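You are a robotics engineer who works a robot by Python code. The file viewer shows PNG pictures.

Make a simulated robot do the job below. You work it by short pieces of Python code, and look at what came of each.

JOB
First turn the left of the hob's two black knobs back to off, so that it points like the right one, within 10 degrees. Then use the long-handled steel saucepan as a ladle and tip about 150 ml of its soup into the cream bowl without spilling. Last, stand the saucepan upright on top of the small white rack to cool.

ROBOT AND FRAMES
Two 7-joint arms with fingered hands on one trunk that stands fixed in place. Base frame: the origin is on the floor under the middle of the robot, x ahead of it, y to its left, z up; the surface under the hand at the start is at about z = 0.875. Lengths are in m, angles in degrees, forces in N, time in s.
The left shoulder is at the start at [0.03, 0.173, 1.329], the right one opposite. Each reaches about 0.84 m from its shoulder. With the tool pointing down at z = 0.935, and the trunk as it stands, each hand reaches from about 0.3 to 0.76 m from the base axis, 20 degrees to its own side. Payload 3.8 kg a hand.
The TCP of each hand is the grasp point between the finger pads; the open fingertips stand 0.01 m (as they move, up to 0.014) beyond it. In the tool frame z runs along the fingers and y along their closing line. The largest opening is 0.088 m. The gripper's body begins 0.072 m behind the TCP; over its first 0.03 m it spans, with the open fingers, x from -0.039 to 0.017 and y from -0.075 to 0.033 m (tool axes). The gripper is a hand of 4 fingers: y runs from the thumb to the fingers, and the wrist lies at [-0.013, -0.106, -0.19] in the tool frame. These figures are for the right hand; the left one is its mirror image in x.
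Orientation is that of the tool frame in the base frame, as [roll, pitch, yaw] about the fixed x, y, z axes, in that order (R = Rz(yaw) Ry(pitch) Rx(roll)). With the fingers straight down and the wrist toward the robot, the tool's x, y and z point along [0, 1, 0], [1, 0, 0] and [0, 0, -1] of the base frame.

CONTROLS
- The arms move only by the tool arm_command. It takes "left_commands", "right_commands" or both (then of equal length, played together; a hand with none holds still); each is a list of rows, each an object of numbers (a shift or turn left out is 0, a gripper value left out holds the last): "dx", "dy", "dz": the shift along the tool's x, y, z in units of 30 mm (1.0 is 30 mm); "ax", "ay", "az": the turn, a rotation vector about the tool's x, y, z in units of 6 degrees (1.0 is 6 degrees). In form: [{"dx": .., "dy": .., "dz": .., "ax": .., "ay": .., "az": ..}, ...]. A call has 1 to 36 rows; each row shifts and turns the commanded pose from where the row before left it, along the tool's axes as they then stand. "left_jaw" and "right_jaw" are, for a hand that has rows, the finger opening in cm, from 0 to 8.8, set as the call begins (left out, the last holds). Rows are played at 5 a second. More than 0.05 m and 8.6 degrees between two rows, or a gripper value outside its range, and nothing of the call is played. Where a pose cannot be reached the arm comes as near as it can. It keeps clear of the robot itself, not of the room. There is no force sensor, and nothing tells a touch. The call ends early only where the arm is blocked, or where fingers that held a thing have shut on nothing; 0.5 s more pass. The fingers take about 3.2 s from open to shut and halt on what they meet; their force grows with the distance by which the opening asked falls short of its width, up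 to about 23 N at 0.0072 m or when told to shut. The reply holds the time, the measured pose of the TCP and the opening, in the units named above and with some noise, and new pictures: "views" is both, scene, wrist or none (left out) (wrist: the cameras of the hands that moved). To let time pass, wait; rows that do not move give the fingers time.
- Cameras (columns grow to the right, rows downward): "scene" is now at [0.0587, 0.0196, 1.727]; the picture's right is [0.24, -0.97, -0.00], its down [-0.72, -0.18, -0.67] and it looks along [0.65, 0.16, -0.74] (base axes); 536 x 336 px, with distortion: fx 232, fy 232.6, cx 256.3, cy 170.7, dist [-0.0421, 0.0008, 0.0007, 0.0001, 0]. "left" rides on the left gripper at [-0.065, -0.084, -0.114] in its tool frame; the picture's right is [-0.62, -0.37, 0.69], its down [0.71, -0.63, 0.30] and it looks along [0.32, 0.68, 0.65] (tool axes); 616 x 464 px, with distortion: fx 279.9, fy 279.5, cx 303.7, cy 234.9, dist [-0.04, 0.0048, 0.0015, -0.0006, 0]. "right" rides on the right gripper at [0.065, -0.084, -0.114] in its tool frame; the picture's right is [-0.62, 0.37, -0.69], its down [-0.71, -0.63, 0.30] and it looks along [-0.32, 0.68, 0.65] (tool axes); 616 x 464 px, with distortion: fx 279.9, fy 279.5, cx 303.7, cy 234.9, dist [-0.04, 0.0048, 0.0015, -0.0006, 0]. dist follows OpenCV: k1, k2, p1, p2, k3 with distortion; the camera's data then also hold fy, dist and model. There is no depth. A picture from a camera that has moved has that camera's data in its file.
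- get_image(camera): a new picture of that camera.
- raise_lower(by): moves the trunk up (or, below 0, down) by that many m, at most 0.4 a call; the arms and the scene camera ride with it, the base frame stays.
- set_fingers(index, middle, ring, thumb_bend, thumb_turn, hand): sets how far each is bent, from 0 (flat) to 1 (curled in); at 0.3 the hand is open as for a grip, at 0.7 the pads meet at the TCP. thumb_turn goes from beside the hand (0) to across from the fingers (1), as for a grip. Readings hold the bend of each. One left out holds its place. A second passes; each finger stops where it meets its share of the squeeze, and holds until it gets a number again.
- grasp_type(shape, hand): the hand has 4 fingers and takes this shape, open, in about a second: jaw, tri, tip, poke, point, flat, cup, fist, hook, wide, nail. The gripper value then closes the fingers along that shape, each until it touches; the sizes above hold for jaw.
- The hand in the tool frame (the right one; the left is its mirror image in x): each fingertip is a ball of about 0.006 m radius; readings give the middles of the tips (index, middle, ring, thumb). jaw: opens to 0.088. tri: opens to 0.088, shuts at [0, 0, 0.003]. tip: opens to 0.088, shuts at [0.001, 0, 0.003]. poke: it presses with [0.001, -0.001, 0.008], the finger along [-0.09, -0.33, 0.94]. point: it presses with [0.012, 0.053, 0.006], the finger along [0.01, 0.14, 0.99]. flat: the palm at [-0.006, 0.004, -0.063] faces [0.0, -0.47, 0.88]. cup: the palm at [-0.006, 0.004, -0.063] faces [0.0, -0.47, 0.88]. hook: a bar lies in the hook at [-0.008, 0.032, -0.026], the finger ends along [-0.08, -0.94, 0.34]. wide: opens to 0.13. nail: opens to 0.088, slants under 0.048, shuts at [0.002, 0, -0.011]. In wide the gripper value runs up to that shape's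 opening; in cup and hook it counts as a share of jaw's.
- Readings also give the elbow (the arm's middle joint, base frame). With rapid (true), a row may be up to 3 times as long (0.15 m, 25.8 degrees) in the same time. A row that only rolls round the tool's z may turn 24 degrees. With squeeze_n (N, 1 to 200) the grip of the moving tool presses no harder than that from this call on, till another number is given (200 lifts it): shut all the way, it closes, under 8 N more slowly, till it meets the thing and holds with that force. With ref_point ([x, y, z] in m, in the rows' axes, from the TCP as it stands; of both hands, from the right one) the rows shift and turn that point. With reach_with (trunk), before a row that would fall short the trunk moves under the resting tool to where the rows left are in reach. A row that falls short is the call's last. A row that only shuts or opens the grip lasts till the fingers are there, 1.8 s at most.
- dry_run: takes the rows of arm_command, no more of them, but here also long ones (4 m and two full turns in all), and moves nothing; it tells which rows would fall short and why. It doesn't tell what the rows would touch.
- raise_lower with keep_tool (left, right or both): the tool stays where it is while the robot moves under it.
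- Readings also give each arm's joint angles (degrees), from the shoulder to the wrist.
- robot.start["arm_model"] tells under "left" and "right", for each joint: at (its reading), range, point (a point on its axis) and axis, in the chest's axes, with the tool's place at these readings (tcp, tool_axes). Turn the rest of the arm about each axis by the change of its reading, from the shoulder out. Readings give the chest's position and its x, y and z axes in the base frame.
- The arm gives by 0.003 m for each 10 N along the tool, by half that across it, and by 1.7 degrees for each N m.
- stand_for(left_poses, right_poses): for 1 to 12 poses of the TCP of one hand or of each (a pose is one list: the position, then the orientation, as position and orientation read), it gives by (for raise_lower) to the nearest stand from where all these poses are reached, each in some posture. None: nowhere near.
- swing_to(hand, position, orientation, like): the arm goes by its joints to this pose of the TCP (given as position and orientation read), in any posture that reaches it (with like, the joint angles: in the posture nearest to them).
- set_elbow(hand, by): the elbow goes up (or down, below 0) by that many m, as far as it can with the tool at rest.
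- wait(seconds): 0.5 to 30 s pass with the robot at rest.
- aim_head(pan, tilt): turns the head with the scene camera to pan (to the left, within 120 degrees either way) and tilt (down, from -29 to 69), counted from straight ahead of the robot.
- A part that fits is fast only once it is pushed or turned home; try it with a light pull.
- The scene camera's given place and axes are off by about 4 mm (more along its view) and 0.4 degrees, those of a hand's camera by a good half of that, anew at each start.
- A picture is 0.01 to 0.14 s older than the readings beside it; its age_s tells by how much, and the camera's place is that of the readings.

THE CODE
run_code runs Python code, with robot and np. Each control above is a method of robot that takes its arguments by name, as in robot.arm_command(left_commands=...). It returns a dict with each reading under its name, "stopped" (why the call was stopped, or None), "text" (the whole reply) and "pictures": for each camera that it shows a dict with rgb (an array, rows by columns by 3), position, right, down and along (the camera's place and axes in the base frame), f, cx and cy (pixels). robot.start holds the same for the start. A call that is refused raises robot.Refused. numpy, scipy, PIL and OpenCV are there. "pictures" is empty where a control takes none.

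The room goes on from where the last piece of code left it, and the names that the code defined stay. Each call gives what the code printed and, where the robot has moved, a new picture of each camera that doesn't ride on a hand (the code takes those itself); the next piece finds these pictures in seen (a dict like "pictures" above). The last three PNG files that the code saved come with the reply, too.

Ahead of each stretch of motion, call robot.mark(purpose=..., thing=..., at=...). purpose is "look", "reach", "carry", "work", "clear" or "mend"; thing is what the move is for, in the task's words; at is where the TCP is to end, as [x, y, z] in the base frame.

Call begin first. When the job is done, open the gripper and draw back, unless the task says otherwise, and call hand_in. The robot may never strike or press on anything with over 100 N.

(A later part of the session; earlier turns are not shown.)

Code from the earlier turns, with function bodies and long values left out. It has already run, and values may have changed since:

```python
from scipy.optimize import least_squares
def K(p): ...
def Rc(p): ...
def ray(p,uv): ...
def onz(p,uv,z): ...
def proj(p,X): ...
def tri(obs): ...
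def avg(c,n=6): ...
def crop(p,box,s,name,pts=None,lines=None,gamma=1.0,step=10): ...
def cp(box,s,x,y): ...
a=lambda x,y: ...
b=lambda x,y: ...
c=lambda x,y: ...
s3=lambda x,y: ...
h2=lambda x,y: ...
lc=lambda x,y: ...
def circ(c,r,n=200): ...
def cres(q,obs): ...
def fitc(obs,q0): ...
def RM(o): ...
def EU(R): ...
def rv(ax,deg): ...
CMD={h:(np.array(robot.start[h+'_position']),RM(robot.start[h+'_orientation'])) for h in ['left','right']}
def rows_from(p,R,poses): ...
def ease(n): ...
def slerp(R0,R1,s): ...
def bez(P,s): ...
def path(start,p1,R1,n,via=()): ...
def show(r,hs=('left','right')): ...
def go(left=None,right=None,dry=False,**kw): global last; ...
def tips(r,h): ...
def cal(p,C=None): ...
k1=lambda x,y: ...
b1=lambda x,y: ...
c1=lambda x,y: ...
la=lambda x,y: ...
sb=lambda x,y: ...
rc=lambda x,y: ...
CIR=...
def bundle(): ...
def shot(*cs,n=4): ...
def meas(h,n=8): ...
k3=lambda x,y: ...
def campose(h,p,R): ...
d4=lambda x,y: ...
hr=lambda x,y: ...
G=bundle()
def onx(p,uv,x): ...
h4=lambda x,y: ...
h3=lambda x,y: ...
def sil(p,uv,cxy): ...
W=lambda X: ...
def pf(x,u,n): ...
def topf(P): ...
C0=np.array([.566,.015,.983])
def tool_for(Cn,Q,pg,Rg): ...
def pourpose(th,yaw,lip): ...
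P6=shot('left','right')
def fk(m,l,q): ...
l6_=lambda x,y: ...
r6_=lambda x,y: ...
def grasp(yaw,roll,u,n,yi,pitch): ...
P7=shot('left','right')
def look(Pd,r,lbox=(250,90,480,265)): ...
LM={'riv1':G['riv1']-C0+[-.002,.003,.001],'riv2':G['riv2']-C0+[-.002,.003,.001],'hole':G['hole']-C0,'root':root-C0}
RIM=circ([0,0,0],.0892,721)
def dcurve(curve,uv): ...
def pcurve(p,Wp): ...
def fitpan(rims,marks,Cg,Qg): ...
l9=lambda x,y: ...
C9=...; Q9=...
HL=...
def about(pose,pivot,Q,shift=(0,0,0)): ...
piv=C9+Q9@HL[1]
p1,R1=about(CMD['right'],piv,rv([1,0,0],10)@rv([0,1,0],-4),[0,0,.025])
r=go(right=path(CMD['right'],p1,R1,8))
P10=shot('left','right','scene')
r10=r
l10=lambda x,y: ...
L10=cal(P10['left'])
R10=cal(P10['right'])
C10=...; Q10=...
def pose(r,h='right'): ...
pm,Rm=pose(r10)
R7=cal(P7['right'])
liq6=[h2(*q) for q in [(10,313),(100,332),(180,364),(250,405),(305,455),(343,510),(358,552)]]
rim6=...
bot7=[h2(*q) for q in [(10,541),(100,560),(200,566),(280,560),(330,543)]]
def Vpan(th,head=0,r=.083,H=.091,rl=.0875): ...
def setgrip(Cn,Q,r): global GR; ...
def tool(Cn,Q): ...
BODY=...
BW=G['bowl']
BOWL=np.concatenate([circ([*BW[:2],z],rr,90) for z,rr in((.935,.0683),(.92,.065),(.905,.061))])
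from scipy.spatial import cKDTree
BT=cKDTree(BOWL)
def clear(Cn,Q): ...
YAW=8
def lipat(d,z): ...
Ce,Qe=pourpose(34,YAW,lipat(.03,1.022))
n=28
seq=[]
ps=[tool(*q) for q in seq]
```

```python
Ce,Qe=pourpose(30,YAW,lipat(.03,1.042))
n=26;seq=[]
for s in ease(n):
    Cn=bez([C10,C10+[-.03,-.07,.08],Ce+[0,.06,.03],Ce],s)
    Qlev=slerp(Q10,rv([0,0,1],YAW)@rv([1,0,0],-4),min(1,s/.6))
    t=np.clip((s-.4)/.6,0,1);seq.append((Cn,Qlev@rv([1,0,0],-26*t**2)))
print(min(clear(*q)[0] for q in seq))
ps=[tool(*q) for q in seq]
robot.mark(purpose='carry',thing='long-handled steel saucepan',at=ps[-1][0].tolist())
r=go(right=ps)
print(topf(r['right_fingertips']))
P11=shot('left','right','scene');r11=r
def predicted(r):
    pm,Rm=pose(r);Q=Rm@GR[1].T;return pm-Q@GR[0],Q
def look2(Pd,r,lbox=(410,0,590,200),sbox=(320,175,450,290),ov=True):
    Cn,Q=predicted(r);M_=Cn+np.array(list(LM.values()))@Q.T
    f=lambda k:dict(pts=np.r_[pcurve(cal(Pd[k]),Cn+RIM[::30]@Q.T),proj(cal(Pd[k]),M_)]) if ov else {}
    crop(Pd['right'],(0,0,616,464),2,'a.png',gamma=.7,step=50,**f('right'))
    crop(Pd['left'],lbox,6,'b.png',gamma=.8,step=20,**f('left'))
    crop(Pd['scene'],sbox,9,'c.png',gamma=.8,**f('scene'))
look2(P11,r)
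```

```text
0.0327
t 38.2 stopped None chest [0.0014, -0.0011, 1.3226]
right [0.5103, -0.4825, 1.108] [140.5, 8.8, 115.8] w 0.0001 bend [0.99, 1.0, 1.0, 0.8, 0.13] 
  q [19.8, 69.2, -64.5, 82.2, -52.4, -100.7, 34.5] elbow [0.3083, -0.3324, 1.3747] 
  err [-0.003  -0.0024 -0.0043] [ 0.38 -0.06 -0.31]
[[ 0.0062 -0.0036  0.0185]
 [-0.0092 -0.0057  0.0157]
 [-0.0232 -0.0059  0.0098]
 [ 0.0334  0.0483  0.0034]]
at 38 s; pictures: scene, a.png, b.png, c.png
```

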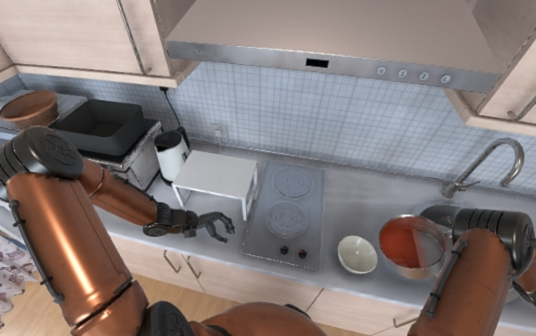

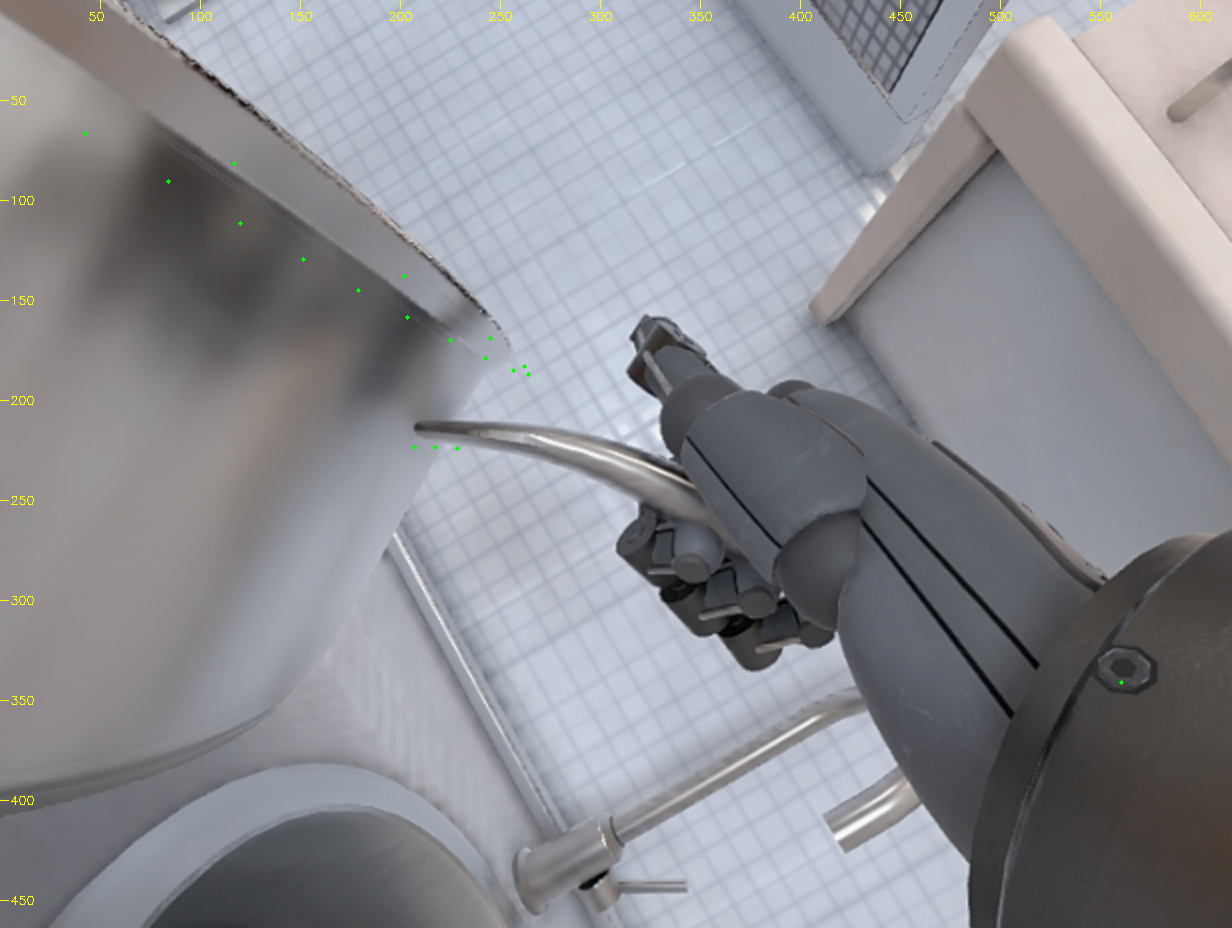

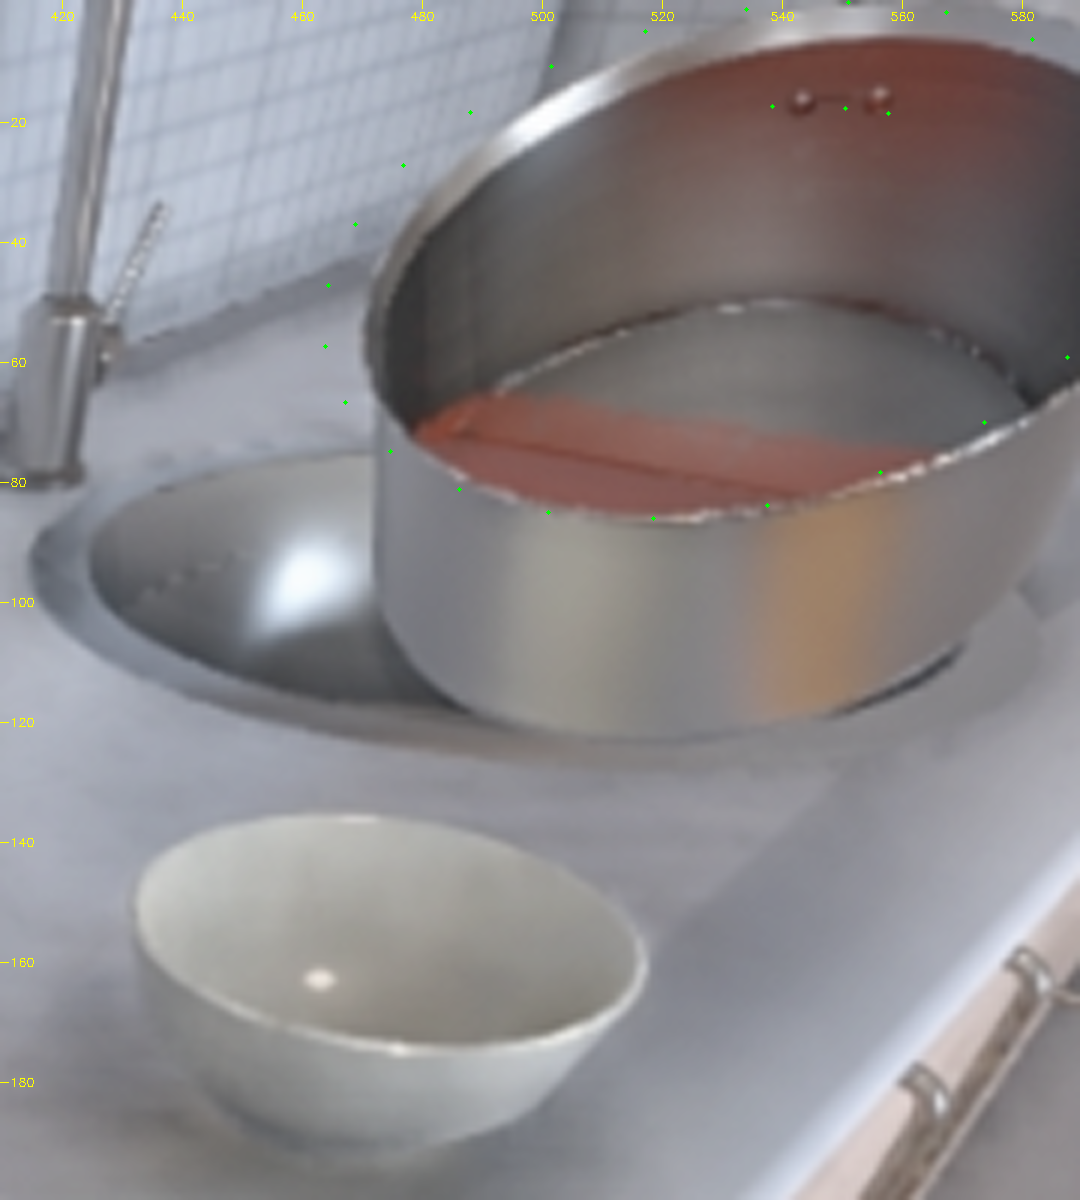

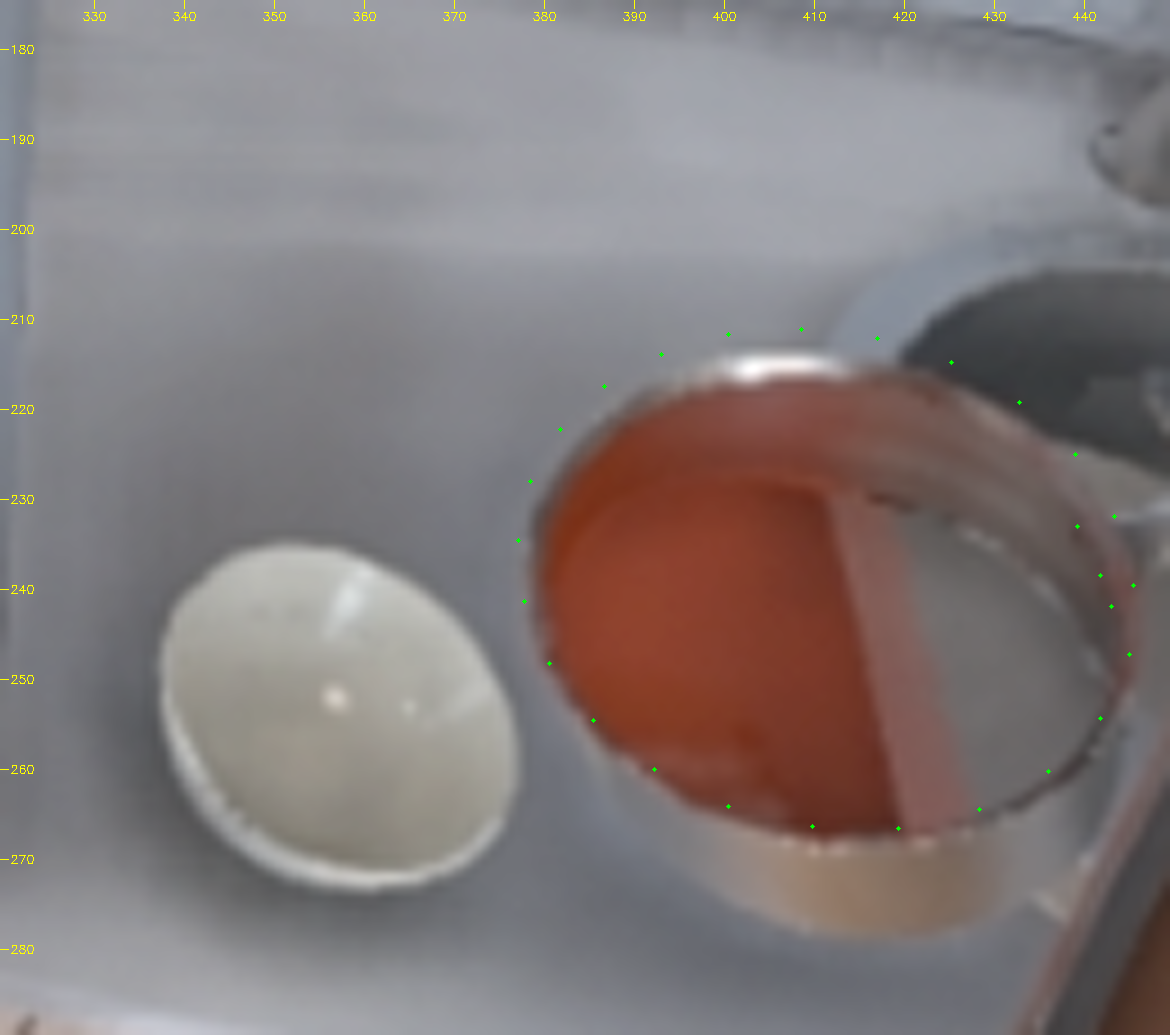

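```python
lb=lambda x,y:cp((410,0),6,x,y);sc=lambda x,y:cp((320,175),9,x,y)
L11,R11,S11=[cal(P11[k]) for k in('left','right','scene')]
rl11=[lb(*q) for q in [(363,335),(378,265),(430,190),(520,113),(620,60),(730,22),(830,4),(950,5),(1060,33),(378,405),(440,467),(540,505),(670,520),(800,502),(920,467),(1020,422)]]
rs11=[sc(*q) for q in [(528,565),(548,480),(610,412),(690,370),(790,352),(900,362),(1000,405),(1142,640),(1120,720),(1040,800),(930,840),(820,846),(700,815),(610,750),(550,660)]]
rr11=[h2(*q) for q in [(130,10),(200,68),(290,140),(380,215),(450,280),(497,327),(514,358)]]
Cp,Qp=predicted(r11);print(Cp,EU(Qp))
C11,Q11=fitpan([(L11,rl11,1),(S11,rs11,1),(R11,rr11,.3)],[(L11,'riv1',lb(802,99),1),(L11,'riv2',lb(880,96),1),(R11,'root',h2(413,427),.3)],Cp,Qp)
_=fitpan([(L11,rl11,1),(S11,rs11,1)],[(L11,'riv1',lb(802,99),1),(L11,'riv2',lb(880,96),1)],Cp,Qp)
def inpan(p,Cn,Q):
    q=dict(p);q['position']=Q.T@(p['position']-Cn);q['right'],q['down'],q['along']=Rc(p)@Q;return q
Lp,Sp=inpan(L11,C11,Q11),inpan(S11,C11,Q11)
fl=[lb(*q) for q in [(505,385),(570,352),(625,332),(732,307),(850,305),(940,333),(1010,380)]];fs=[sc(*q) for q in [(880,497),(980,538),(1050,595),(1100,680)]]
print('floor',fitc([(Lp,fl),(Sp,fs)],[0,0,-.09,.08]))
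print(least_squares(lambda q:cres(np.r_[0,0,q],[(Lp,fl),(Sp,fs)]),[-.09,.08]).x)
for H in(.088,.091):
  for p_,pts in((Lp,[lb(465,433),lb(620,463),lb(785,494)]),(Sp,[sc(826,490),sc(865,660),sc(905,825)])):
    E=np.array([onz(p_,q,-H) for q in pts]);print(H,E[:,:2].round(4).tolist(),(C11+E@Q11.T)[:,2])
gx,gy=np.meshgrid(np.linspace(-.084,.084,337),np.linspace(-.084,.084,337))
def Vlevel(Cn,Q,z,r=.083,H=.091):
    h=(z-Cn[2]-Q[2,0]*gx-Q[2,1]*gy)/Q[2,2]+H;return (np.clip(h,0,H)*(np.hypot(gx,gy)<r)).sum()*.0005**2*1e6
for z in np.arange(1.004,1.022,.002): print(round(z,3),round(Vlevel(C11,Q11,z)),round(Vlevel(C11,Q11,z,H=.088)))
bl11=[lb(*q) for q in [(132,910),(160,858),(240,823),(350,813),(470,833),(570,875),(635,930),(648,970),(610,1018),(520,1048),(400,1055),(280,1030),(180,980)]]
bs11=[sc(*q) for q in [(158,665),(180,595),(240,552),(300,543),(390,568),(470,630),(515,715),(518,780),(490,842),(430,882),(360,891),(270,866),(200,800)]]
print('bowl',fitc([(L11,bl11),(S11,bs11)],BW))
```

```text
[ 0.4645 -0.3587  1.0829] [-29.6312  -0.1124   7.6928]
pan [ 0.455  -0.3586  1.0842] euler [-29.5   3.8   8.1] normal [-0.0114  0.4951  0.8688] tilt 29.7 rms 0.71 lowest 0.9629
pan [ 0.4558 -0.3603  1.0836] euler [-29.5   3.    7.8] normal [-0.0227  0.4943  0.869 ] tilt 29.7 rms 0.66 lowest 0.9623
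floor (array([-0.0006,  0.0012, -0.0882,  0.0842]), np.float64(0.37))
[-0.0884  0.0833]
0.088 [[0.0723, -0.0253], [0.0245, -0.0172], [-0.0215, -0.0099]] [1.0153 1.0145 1.014 ]
0.088 [[0.0825, -0.0246], [0.0142, -0.0148], [-0.0457, -0.007]] [1.0143 1.014  1.0142]
0.091 [[0.0734, -0.0284], [0.0253, -0.0202], [-0.021, -0.0129]] [1.0141 1.0133 1.0129]
0.091 [[0.0842, -0.025], [0.0156, -0.0151], [-0.0445, -0.0073]] [1.0117 1.0115 1.0117]
1.004 203 173
1.006 228 196
1.008 255 221
1.01 282 246
1.012 312 274
1.014 343 303
1.016 375 333
1.018 409 365
1.02 445 399
1.022 481 434
bowl (array([ 0.4505, -0.2496,  0.9359,  0.0681]), np.float64(0.49))
at 38 s; pictures: none, as the robot has not moved
```

```python
BW=np.array([.451,-.250,.9355,.0682])
def lowlip(Cn,Q):
    Wp=Cn+RIM@Q.T;return Wp[np.argmin(Wp[:,2])]
def tilt(Q): return np.degrees(np.arccos(Q[2,2]))
def tipseq(Cn,Q,dth,lip1,ss,zpow=1):
    ax=np.cross(Q[:,1],[0,0,1]);l0=lowlip(Cn,Q);out=[]
    for s in ss:
        Qn=rv(ax,-dth*s)@Q;l=l0+(np.array(lip1)-l0)*[s,s,s**zpow];out.append((l-lowlip(np.zeros(3),Qn),Qn))
    return out
def lowlip(Cn,Q):
    n_=Q[:,2];d=np.array([0,0,-1.])+n_[2]*n_;return Cn+.0885*d/np.linalg.norm(d)
setgrip(C11,Q11,r11);CMD['right']=pose(r11);print(lowlip(C11,Q11))
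seq=tipseq(C11,Q11,17.3,[.452,-.277,.993],ease(14))
print([clear(*q) for q in seq[::2]+seq[-1:]],tilt(seq[-1][1]))
s2=tipseq(*seq[-1],20,[.452,-.272,.968],np.linspace(.2,1,5));print([clear(*q)[0] for q in s2])
d=go(right=[tool(*q) for q in seq+s2],dry=True)
if d['text'].startswith('every row'):
    ps=[tool(*q) for q in seq]
    robot.mark(purpose='work',thing='soup into the cream bowl',at=tool(*s2[3])[0].tolist())
    r=go(right=ps);r12=r;print(topf(r['right_fingertips']))
    P12=shot('left','right','scene');look2(P12,r)
```

```text
[ 0.4532 -0.2817  1.0404]
[(np.float64(0.0305), np.float64(0.9625)), (np.float64(0.0283), np.float64(0.9596)), (np.float64(0.0251), np.float64(0.9543)), (np.float64(0.0231), np.float64(0.9481)), (np.float64(0.0213), np.float64(0.9418)), (np.float64(0.0189), np.float64(0.937)), (np.float64(0.0174), np.float64(0.9343)), (np.float64(0.0172), np.float64(0.934))] 46.84164757033867
[np.float64(0.0175), np.float64(0.0174), np.float64(0.0172), np.float64(0.0164), np.float64(0.0155)]
every row is in reach
right fingertips at the last pose, as now bent (base frame): [[0.461, -0.378, 1.172], [0.465, -0.385, 1.186], [0.468, -0.391, 1.199], [0.491, -0.325, 1.163]]
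t 41.3 stopped None chest [0.0013, -0.001, 1.3226]
right [0.5098, -0.4491, 1.1199] [145.6, 25.3, 117.3] w 0.0001 bend [1.0, 1.0, 1.0, 0.8, 0.13] 
  q [7.5, 67.3, -69.4, 98.3, -49.5, -98.4, 14.8] elbow [0.3235, -0.2813, 1.4047] 
  err [ 0.0004 -0.0006  0.0004] [ 0.09  0.09 -0.02]
[[ 0.0065 -0.0048  0.0178]
 [-0.009  -0.0054  0.0141]
 [-0.0232 -0.0059  0.0098]
 [ 0.0334  0.0483  0.0034]]
at 43 s; pictures: scene, a.png, b.png, c.png
```

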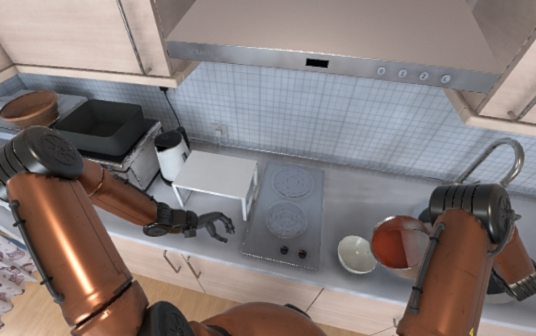

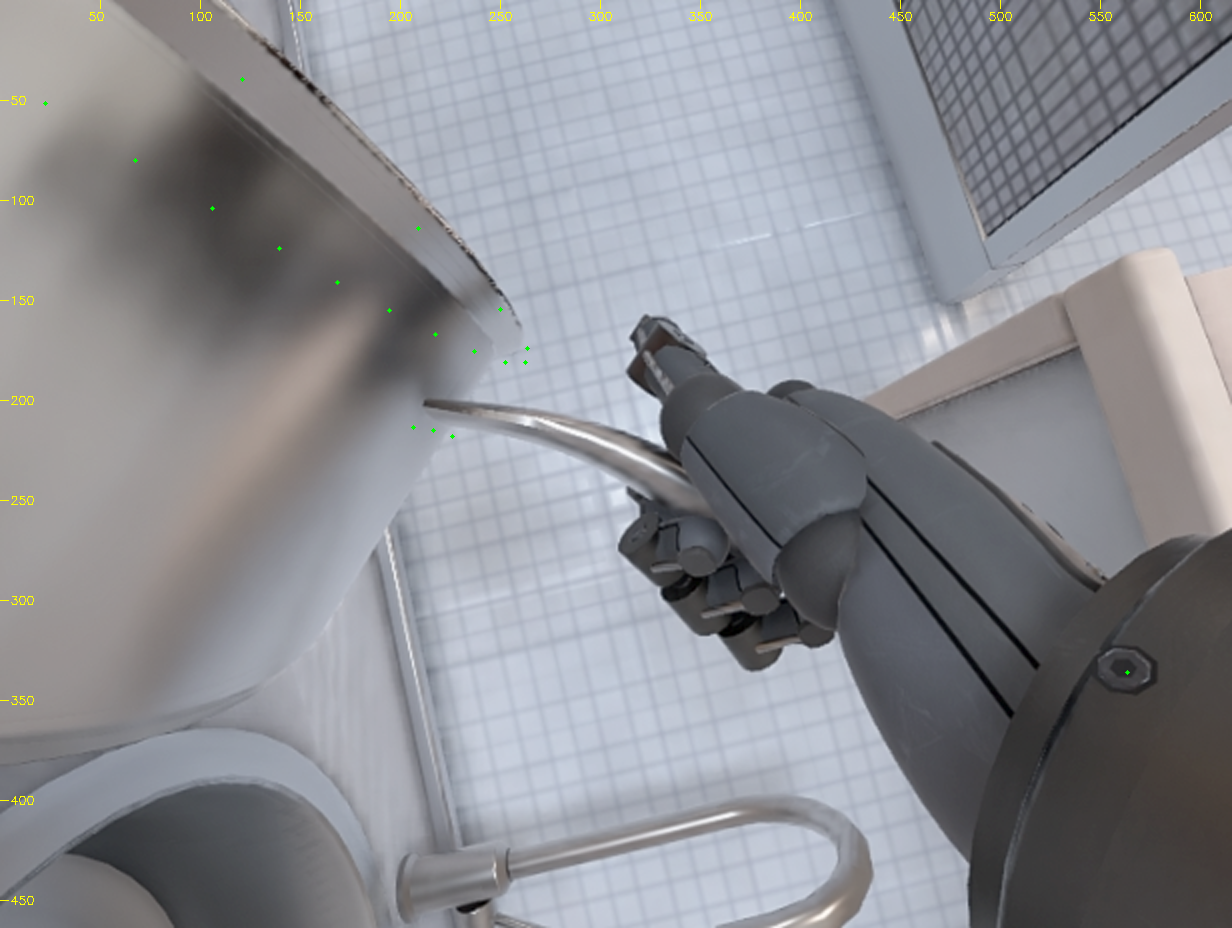

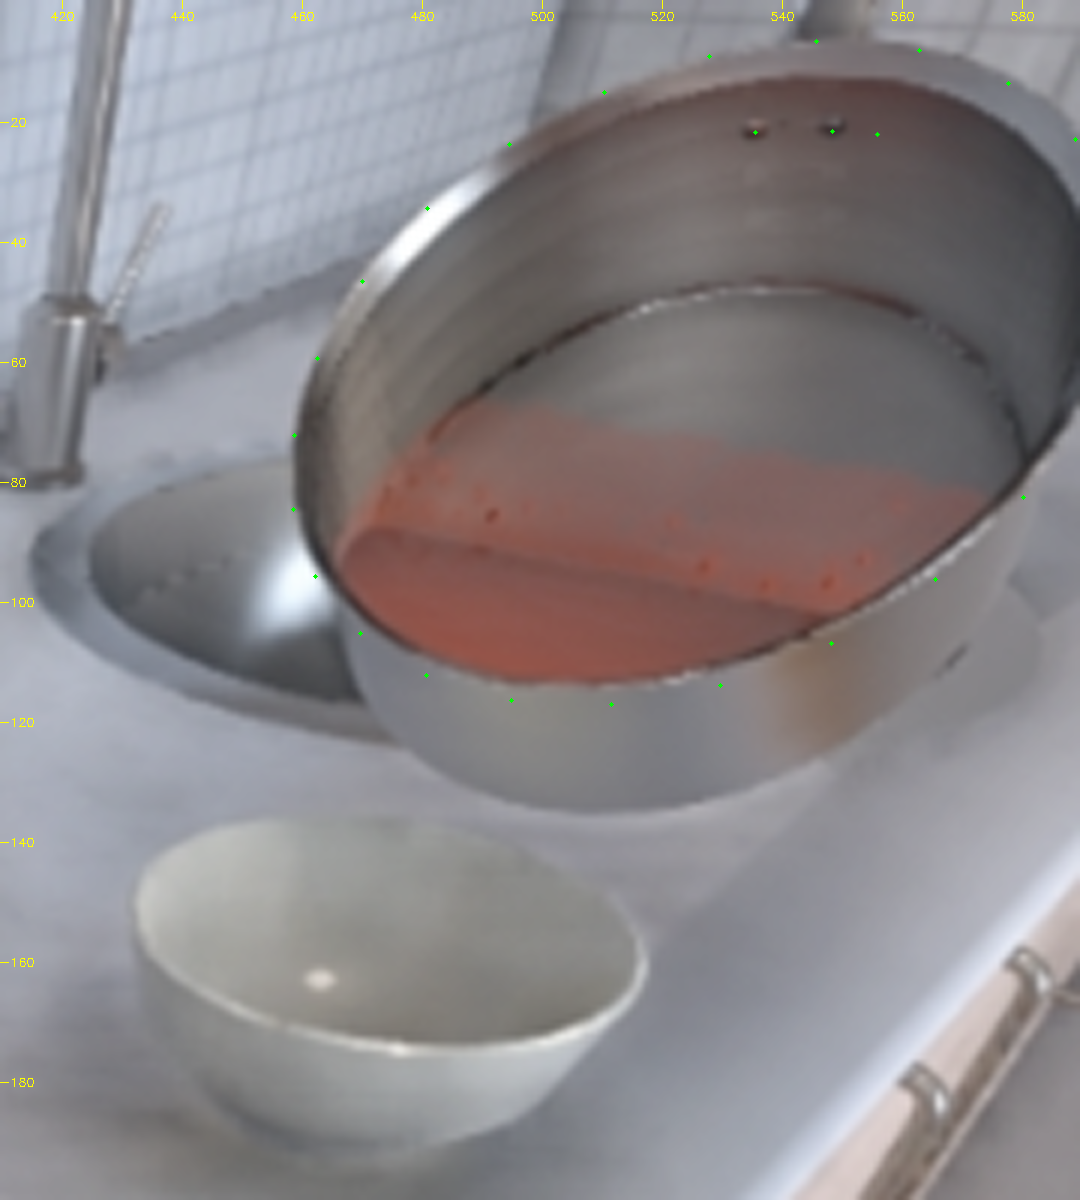

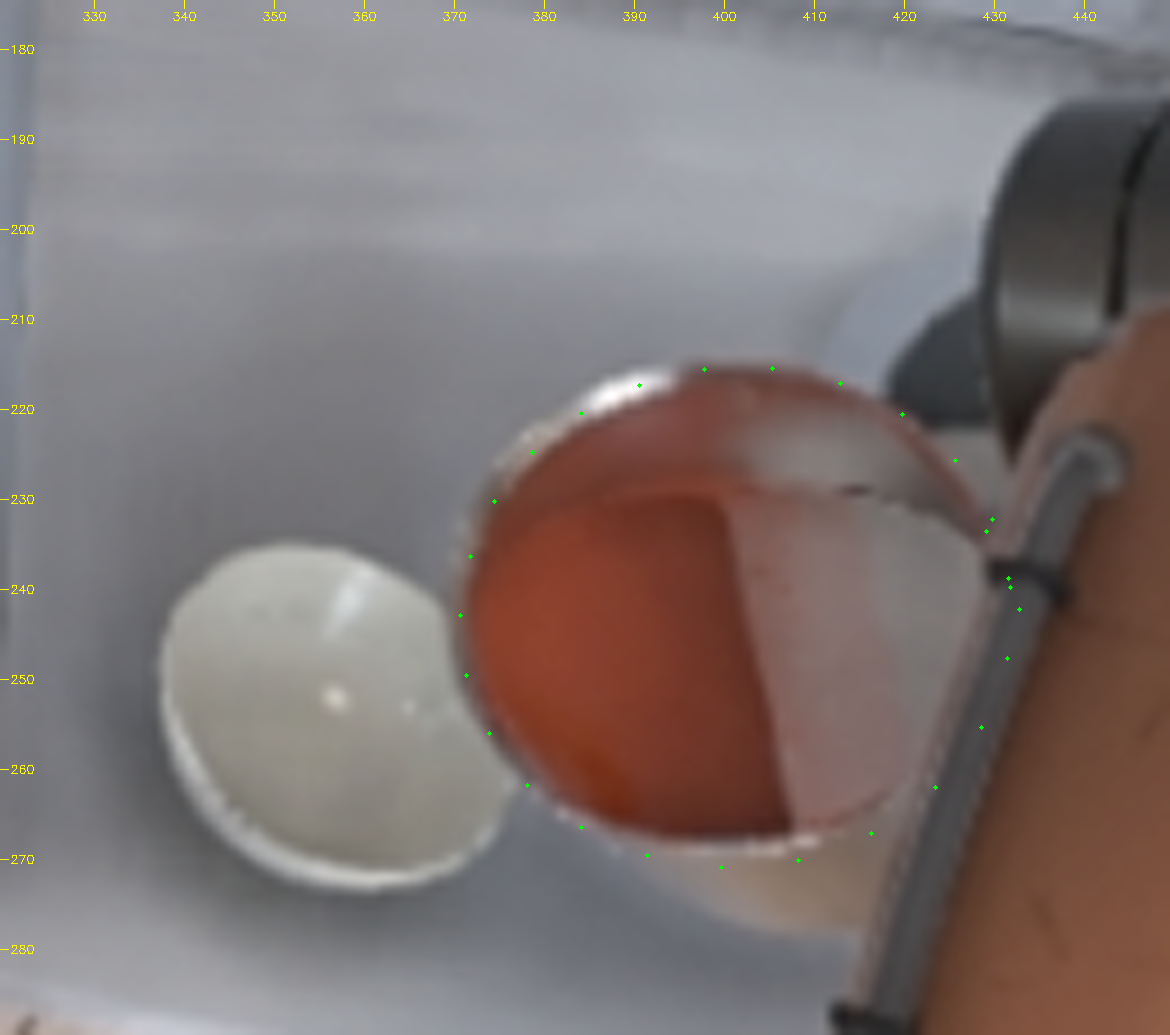

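```python
def state(Pd,r,rl,rs,riv,el,es,rr=None,root=None):
    Lq,Sq,Rq=[cal(Pd[k]) for k in('left','scene','right')]
    rims=[(Lq,[lb(*q) for q in rl],1),(Sq,[sc(*q) for q in rs],1)];mk=[(Lq,'riv1',lb(*riv[0]),1),(Lq,'riv2',lb(*riv[1]),1)]
    if rr: rims.append((Rq,[h2(*q) for q in rr],.3));mk.append((Rq,'root',h2(*root),.3))
    Cn,Q=fitpan(rims,mk,*predicted(r));zs=[]
    for p_,pts in((inpan(Lq,Cn,Q),[lb(*q) for q in el]),(inpan(Sq,Cn,Q),[sc(*q) for q in es])):
        if not pts: continue
        E=np.array([onz(p_,q,-.088) for q in pts]);z=(Cn+E@Q.T)[:,2];zs+=list(z);print(z,'V',round(Vlevel(Cn,Q,z.mean(),H=.088)))
    print('lip',lowlip(Cn,Q),'level-lip',np.mean(zs)-lowlip(Cn,Q)[2],'clear',clear(Cn,Q));return Cn,Q
C12,Q12=state(P12,r12,[(293,460),(312,358),(362,275),(425,203),(510,142),(605,90),(710,54),(820,39),(920,46),(1010,78),(1070,128),(312,560),(370,625),(450,670),(570,686),(700,673),(830,627),(950,555),(1030,478)],
 [(447,620),(462,520),(510,448),(590,388),(670,367),(760,362),(850,385),(920,445),(470,730),(540,800),(620,838),(720,853),(810,845)],[(756,127),(833,125)],
 [(400,530),(600,568),(810,614)],[(724,510),(755,660),(792,820)],[(230,8),(300,75),(370,148),(440,218),(495,285),(522,328)],(423,403))
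```

```text
pan [ 0.4561 -0.3326  1.0625] euler [-43.8   3.7   6.7] normal [-0.0336  0.693   0.7202] tilt 43.9 rms 0.57 lowest 0.9393
[0.9929 0.993  0.9922] V 277
[0.9927 0.9918 0.992 ] V 270
lip [ 0.453  -0.269   1.0011] level-lip -0.008668332402865575 clear (np.float64(0.0135), np.float64(0.9387))
at 43 s; pictures: none, as the robot has not moved
```

```python
setgrip(C12,Q12,r12);CMD['right']=pose(r12)
n=17;ss=1-(1-np.arange(1,n+1)/n)**1.3
seq=tipseq(C12,Q12,11,[.452,-.278,.981],ss)
print([clear(*q)[0] for q in seq[::4]],tilt(seq[-1][1]))
r=go(right=[tool(*q) for q in seq]);r13=r
P13=shot('left','scene','right',n=1);print(topf(r['right_fingertips']));look2(P13,r)
```

```text
[np.float64(0.0143), np.float64(0.016), np.float64(0.0171), np.float64(0.0175), np.float64(0.0176)] 54.85127574630428
t 46.6 stopped None chest [0.0012, -0.001, 1.3227]
right [0.5059, -0.4309, 1.1333] [149.6, 35.7, 119.3] w 0.0001 bend [1.0, 1.0, 1.0, 0.8, 0.13] 
  q [-0.3, 67.9, -73.9, 107.1, -45.4, -98.2, 4.6] elbow [0.331, -0.2435, 1.4195] 
  err [-0.001   0.0014 -0.0001] [ 0.04  0.06 -0.04]
[[ 0.0067 -0.004   0.0174]
 [-0.0086 -0.0046  0.0129]
 [-0.0232 -0.0059  0.0098]
 [ 0.0334  0.0483  0.0034]]
at 47 s; pictures: scene, a.png, b.png, c.png
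```

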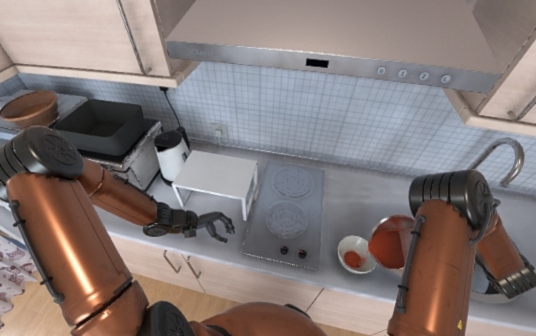

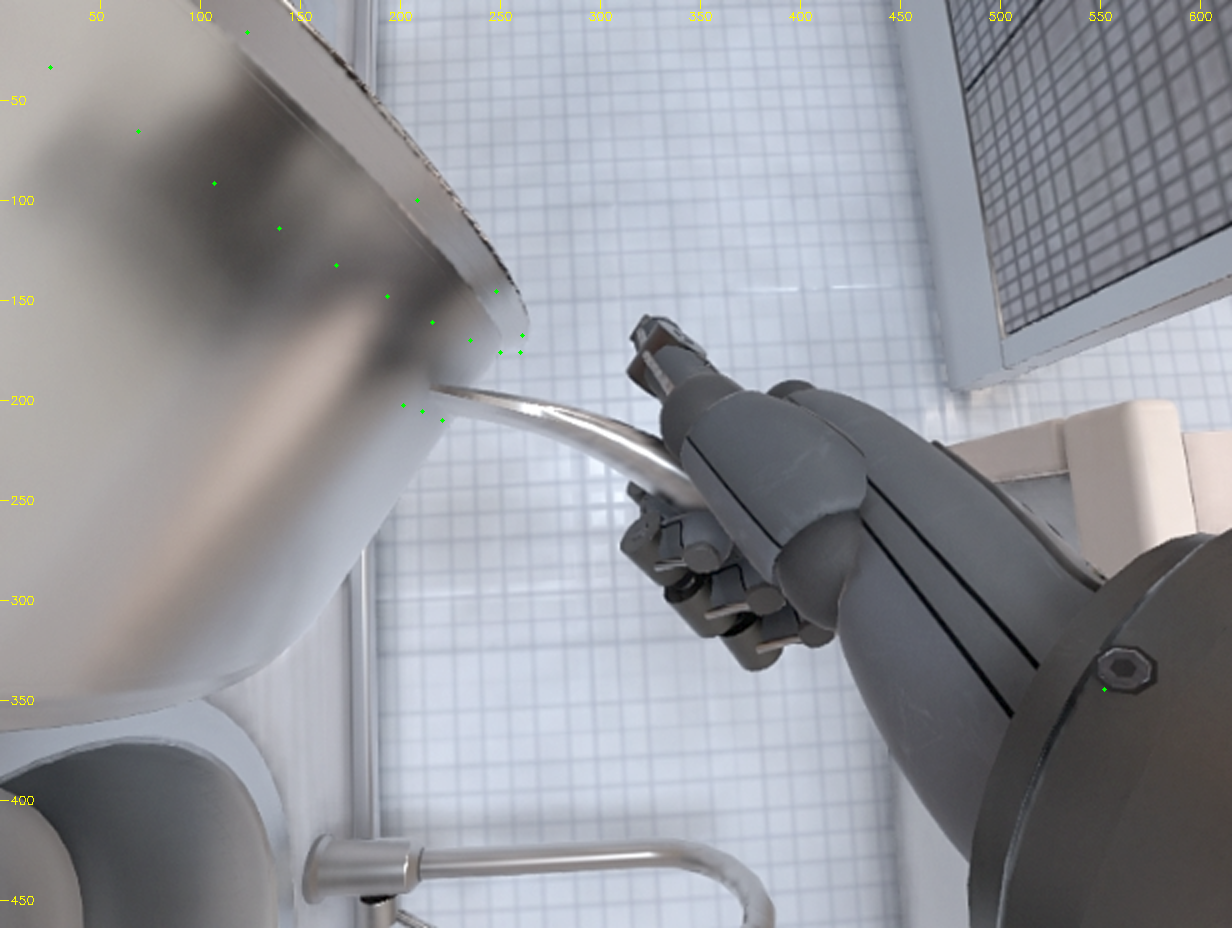

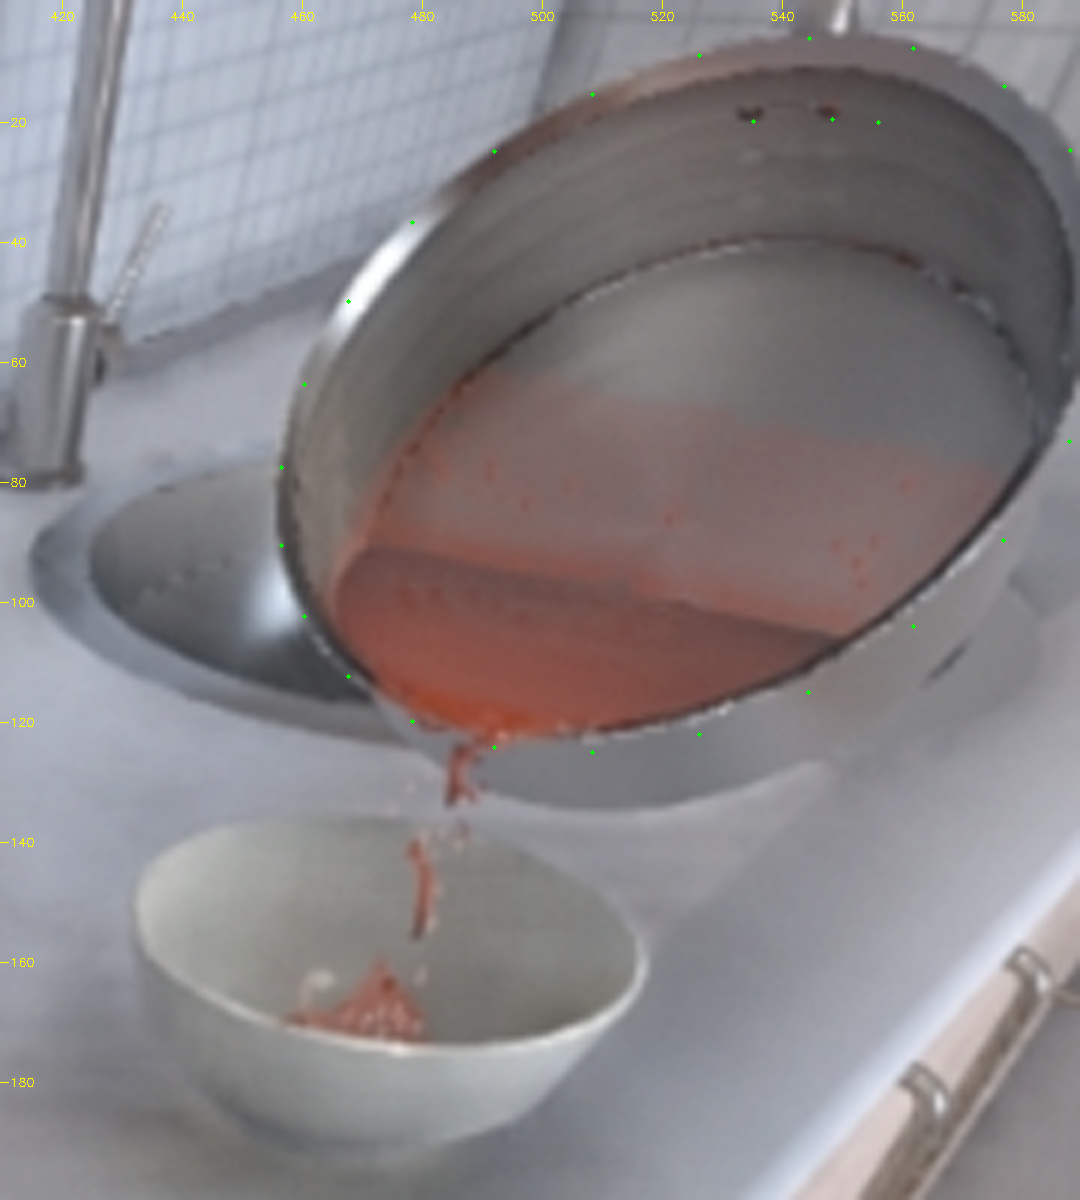

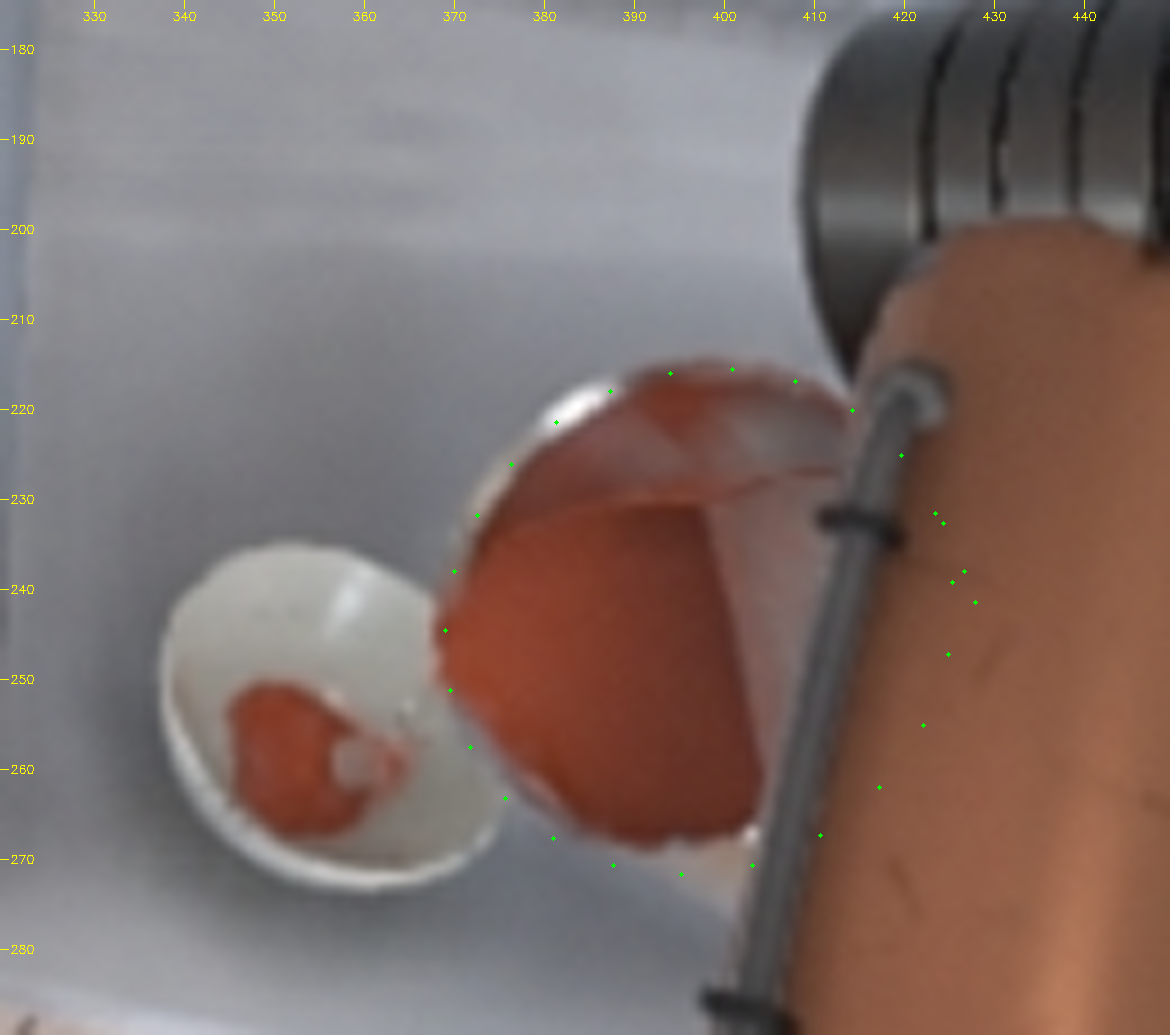

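```python
C13,Q13=state(P13,r13,[(277,490),(295,395),(340,305),(410,222),(490,150),(590,92),(700,51),(810,33),(910,42),(1000,82),(1065,148),(288,585),(330,655),(400,715),(600,738),(720,711),(820,665),(920,600),(1010,508),(1065,410)],
 [(440,590),(465,515),(505,455),(560,403),(640,368),(710,358),(790,372),(480,745),(540,805),(640,848)],[(752,113),(828,111)],
 [(390,549),(600,588),(820,634)],[(704,515),(730,630),(762,775)],[(288,8),(350,75),(410,150),(470,225),(510,280),(527,315)],(427,386))
P14=shot('left','scene',n=3)
crop(P14['left'],(410,0,590,200),6,'b.png',gamma=.8,step=20)
crop(P14['scene'],(330,225,390,285),16,'c.png',gamma=.8)
```

```text
pan [ 0.4571 -0.3251  1.0556] euler [-54.3   4.3   3.6] normal [-0.007   0.813   0.5822] tilt 54.4 rms 0.67 lowest 0.9358
[0.9868 0.9882 0.9886] V 273
[0.9827 0.9843 0.986 ] V 230
lip [ 0.4567 -0.2735  0.9836] level-lip 0.0024935234751117807 clear (np.float64(0.0169), np.float64(0.9341))
at 51 s; pictures: b.png, c.png
```

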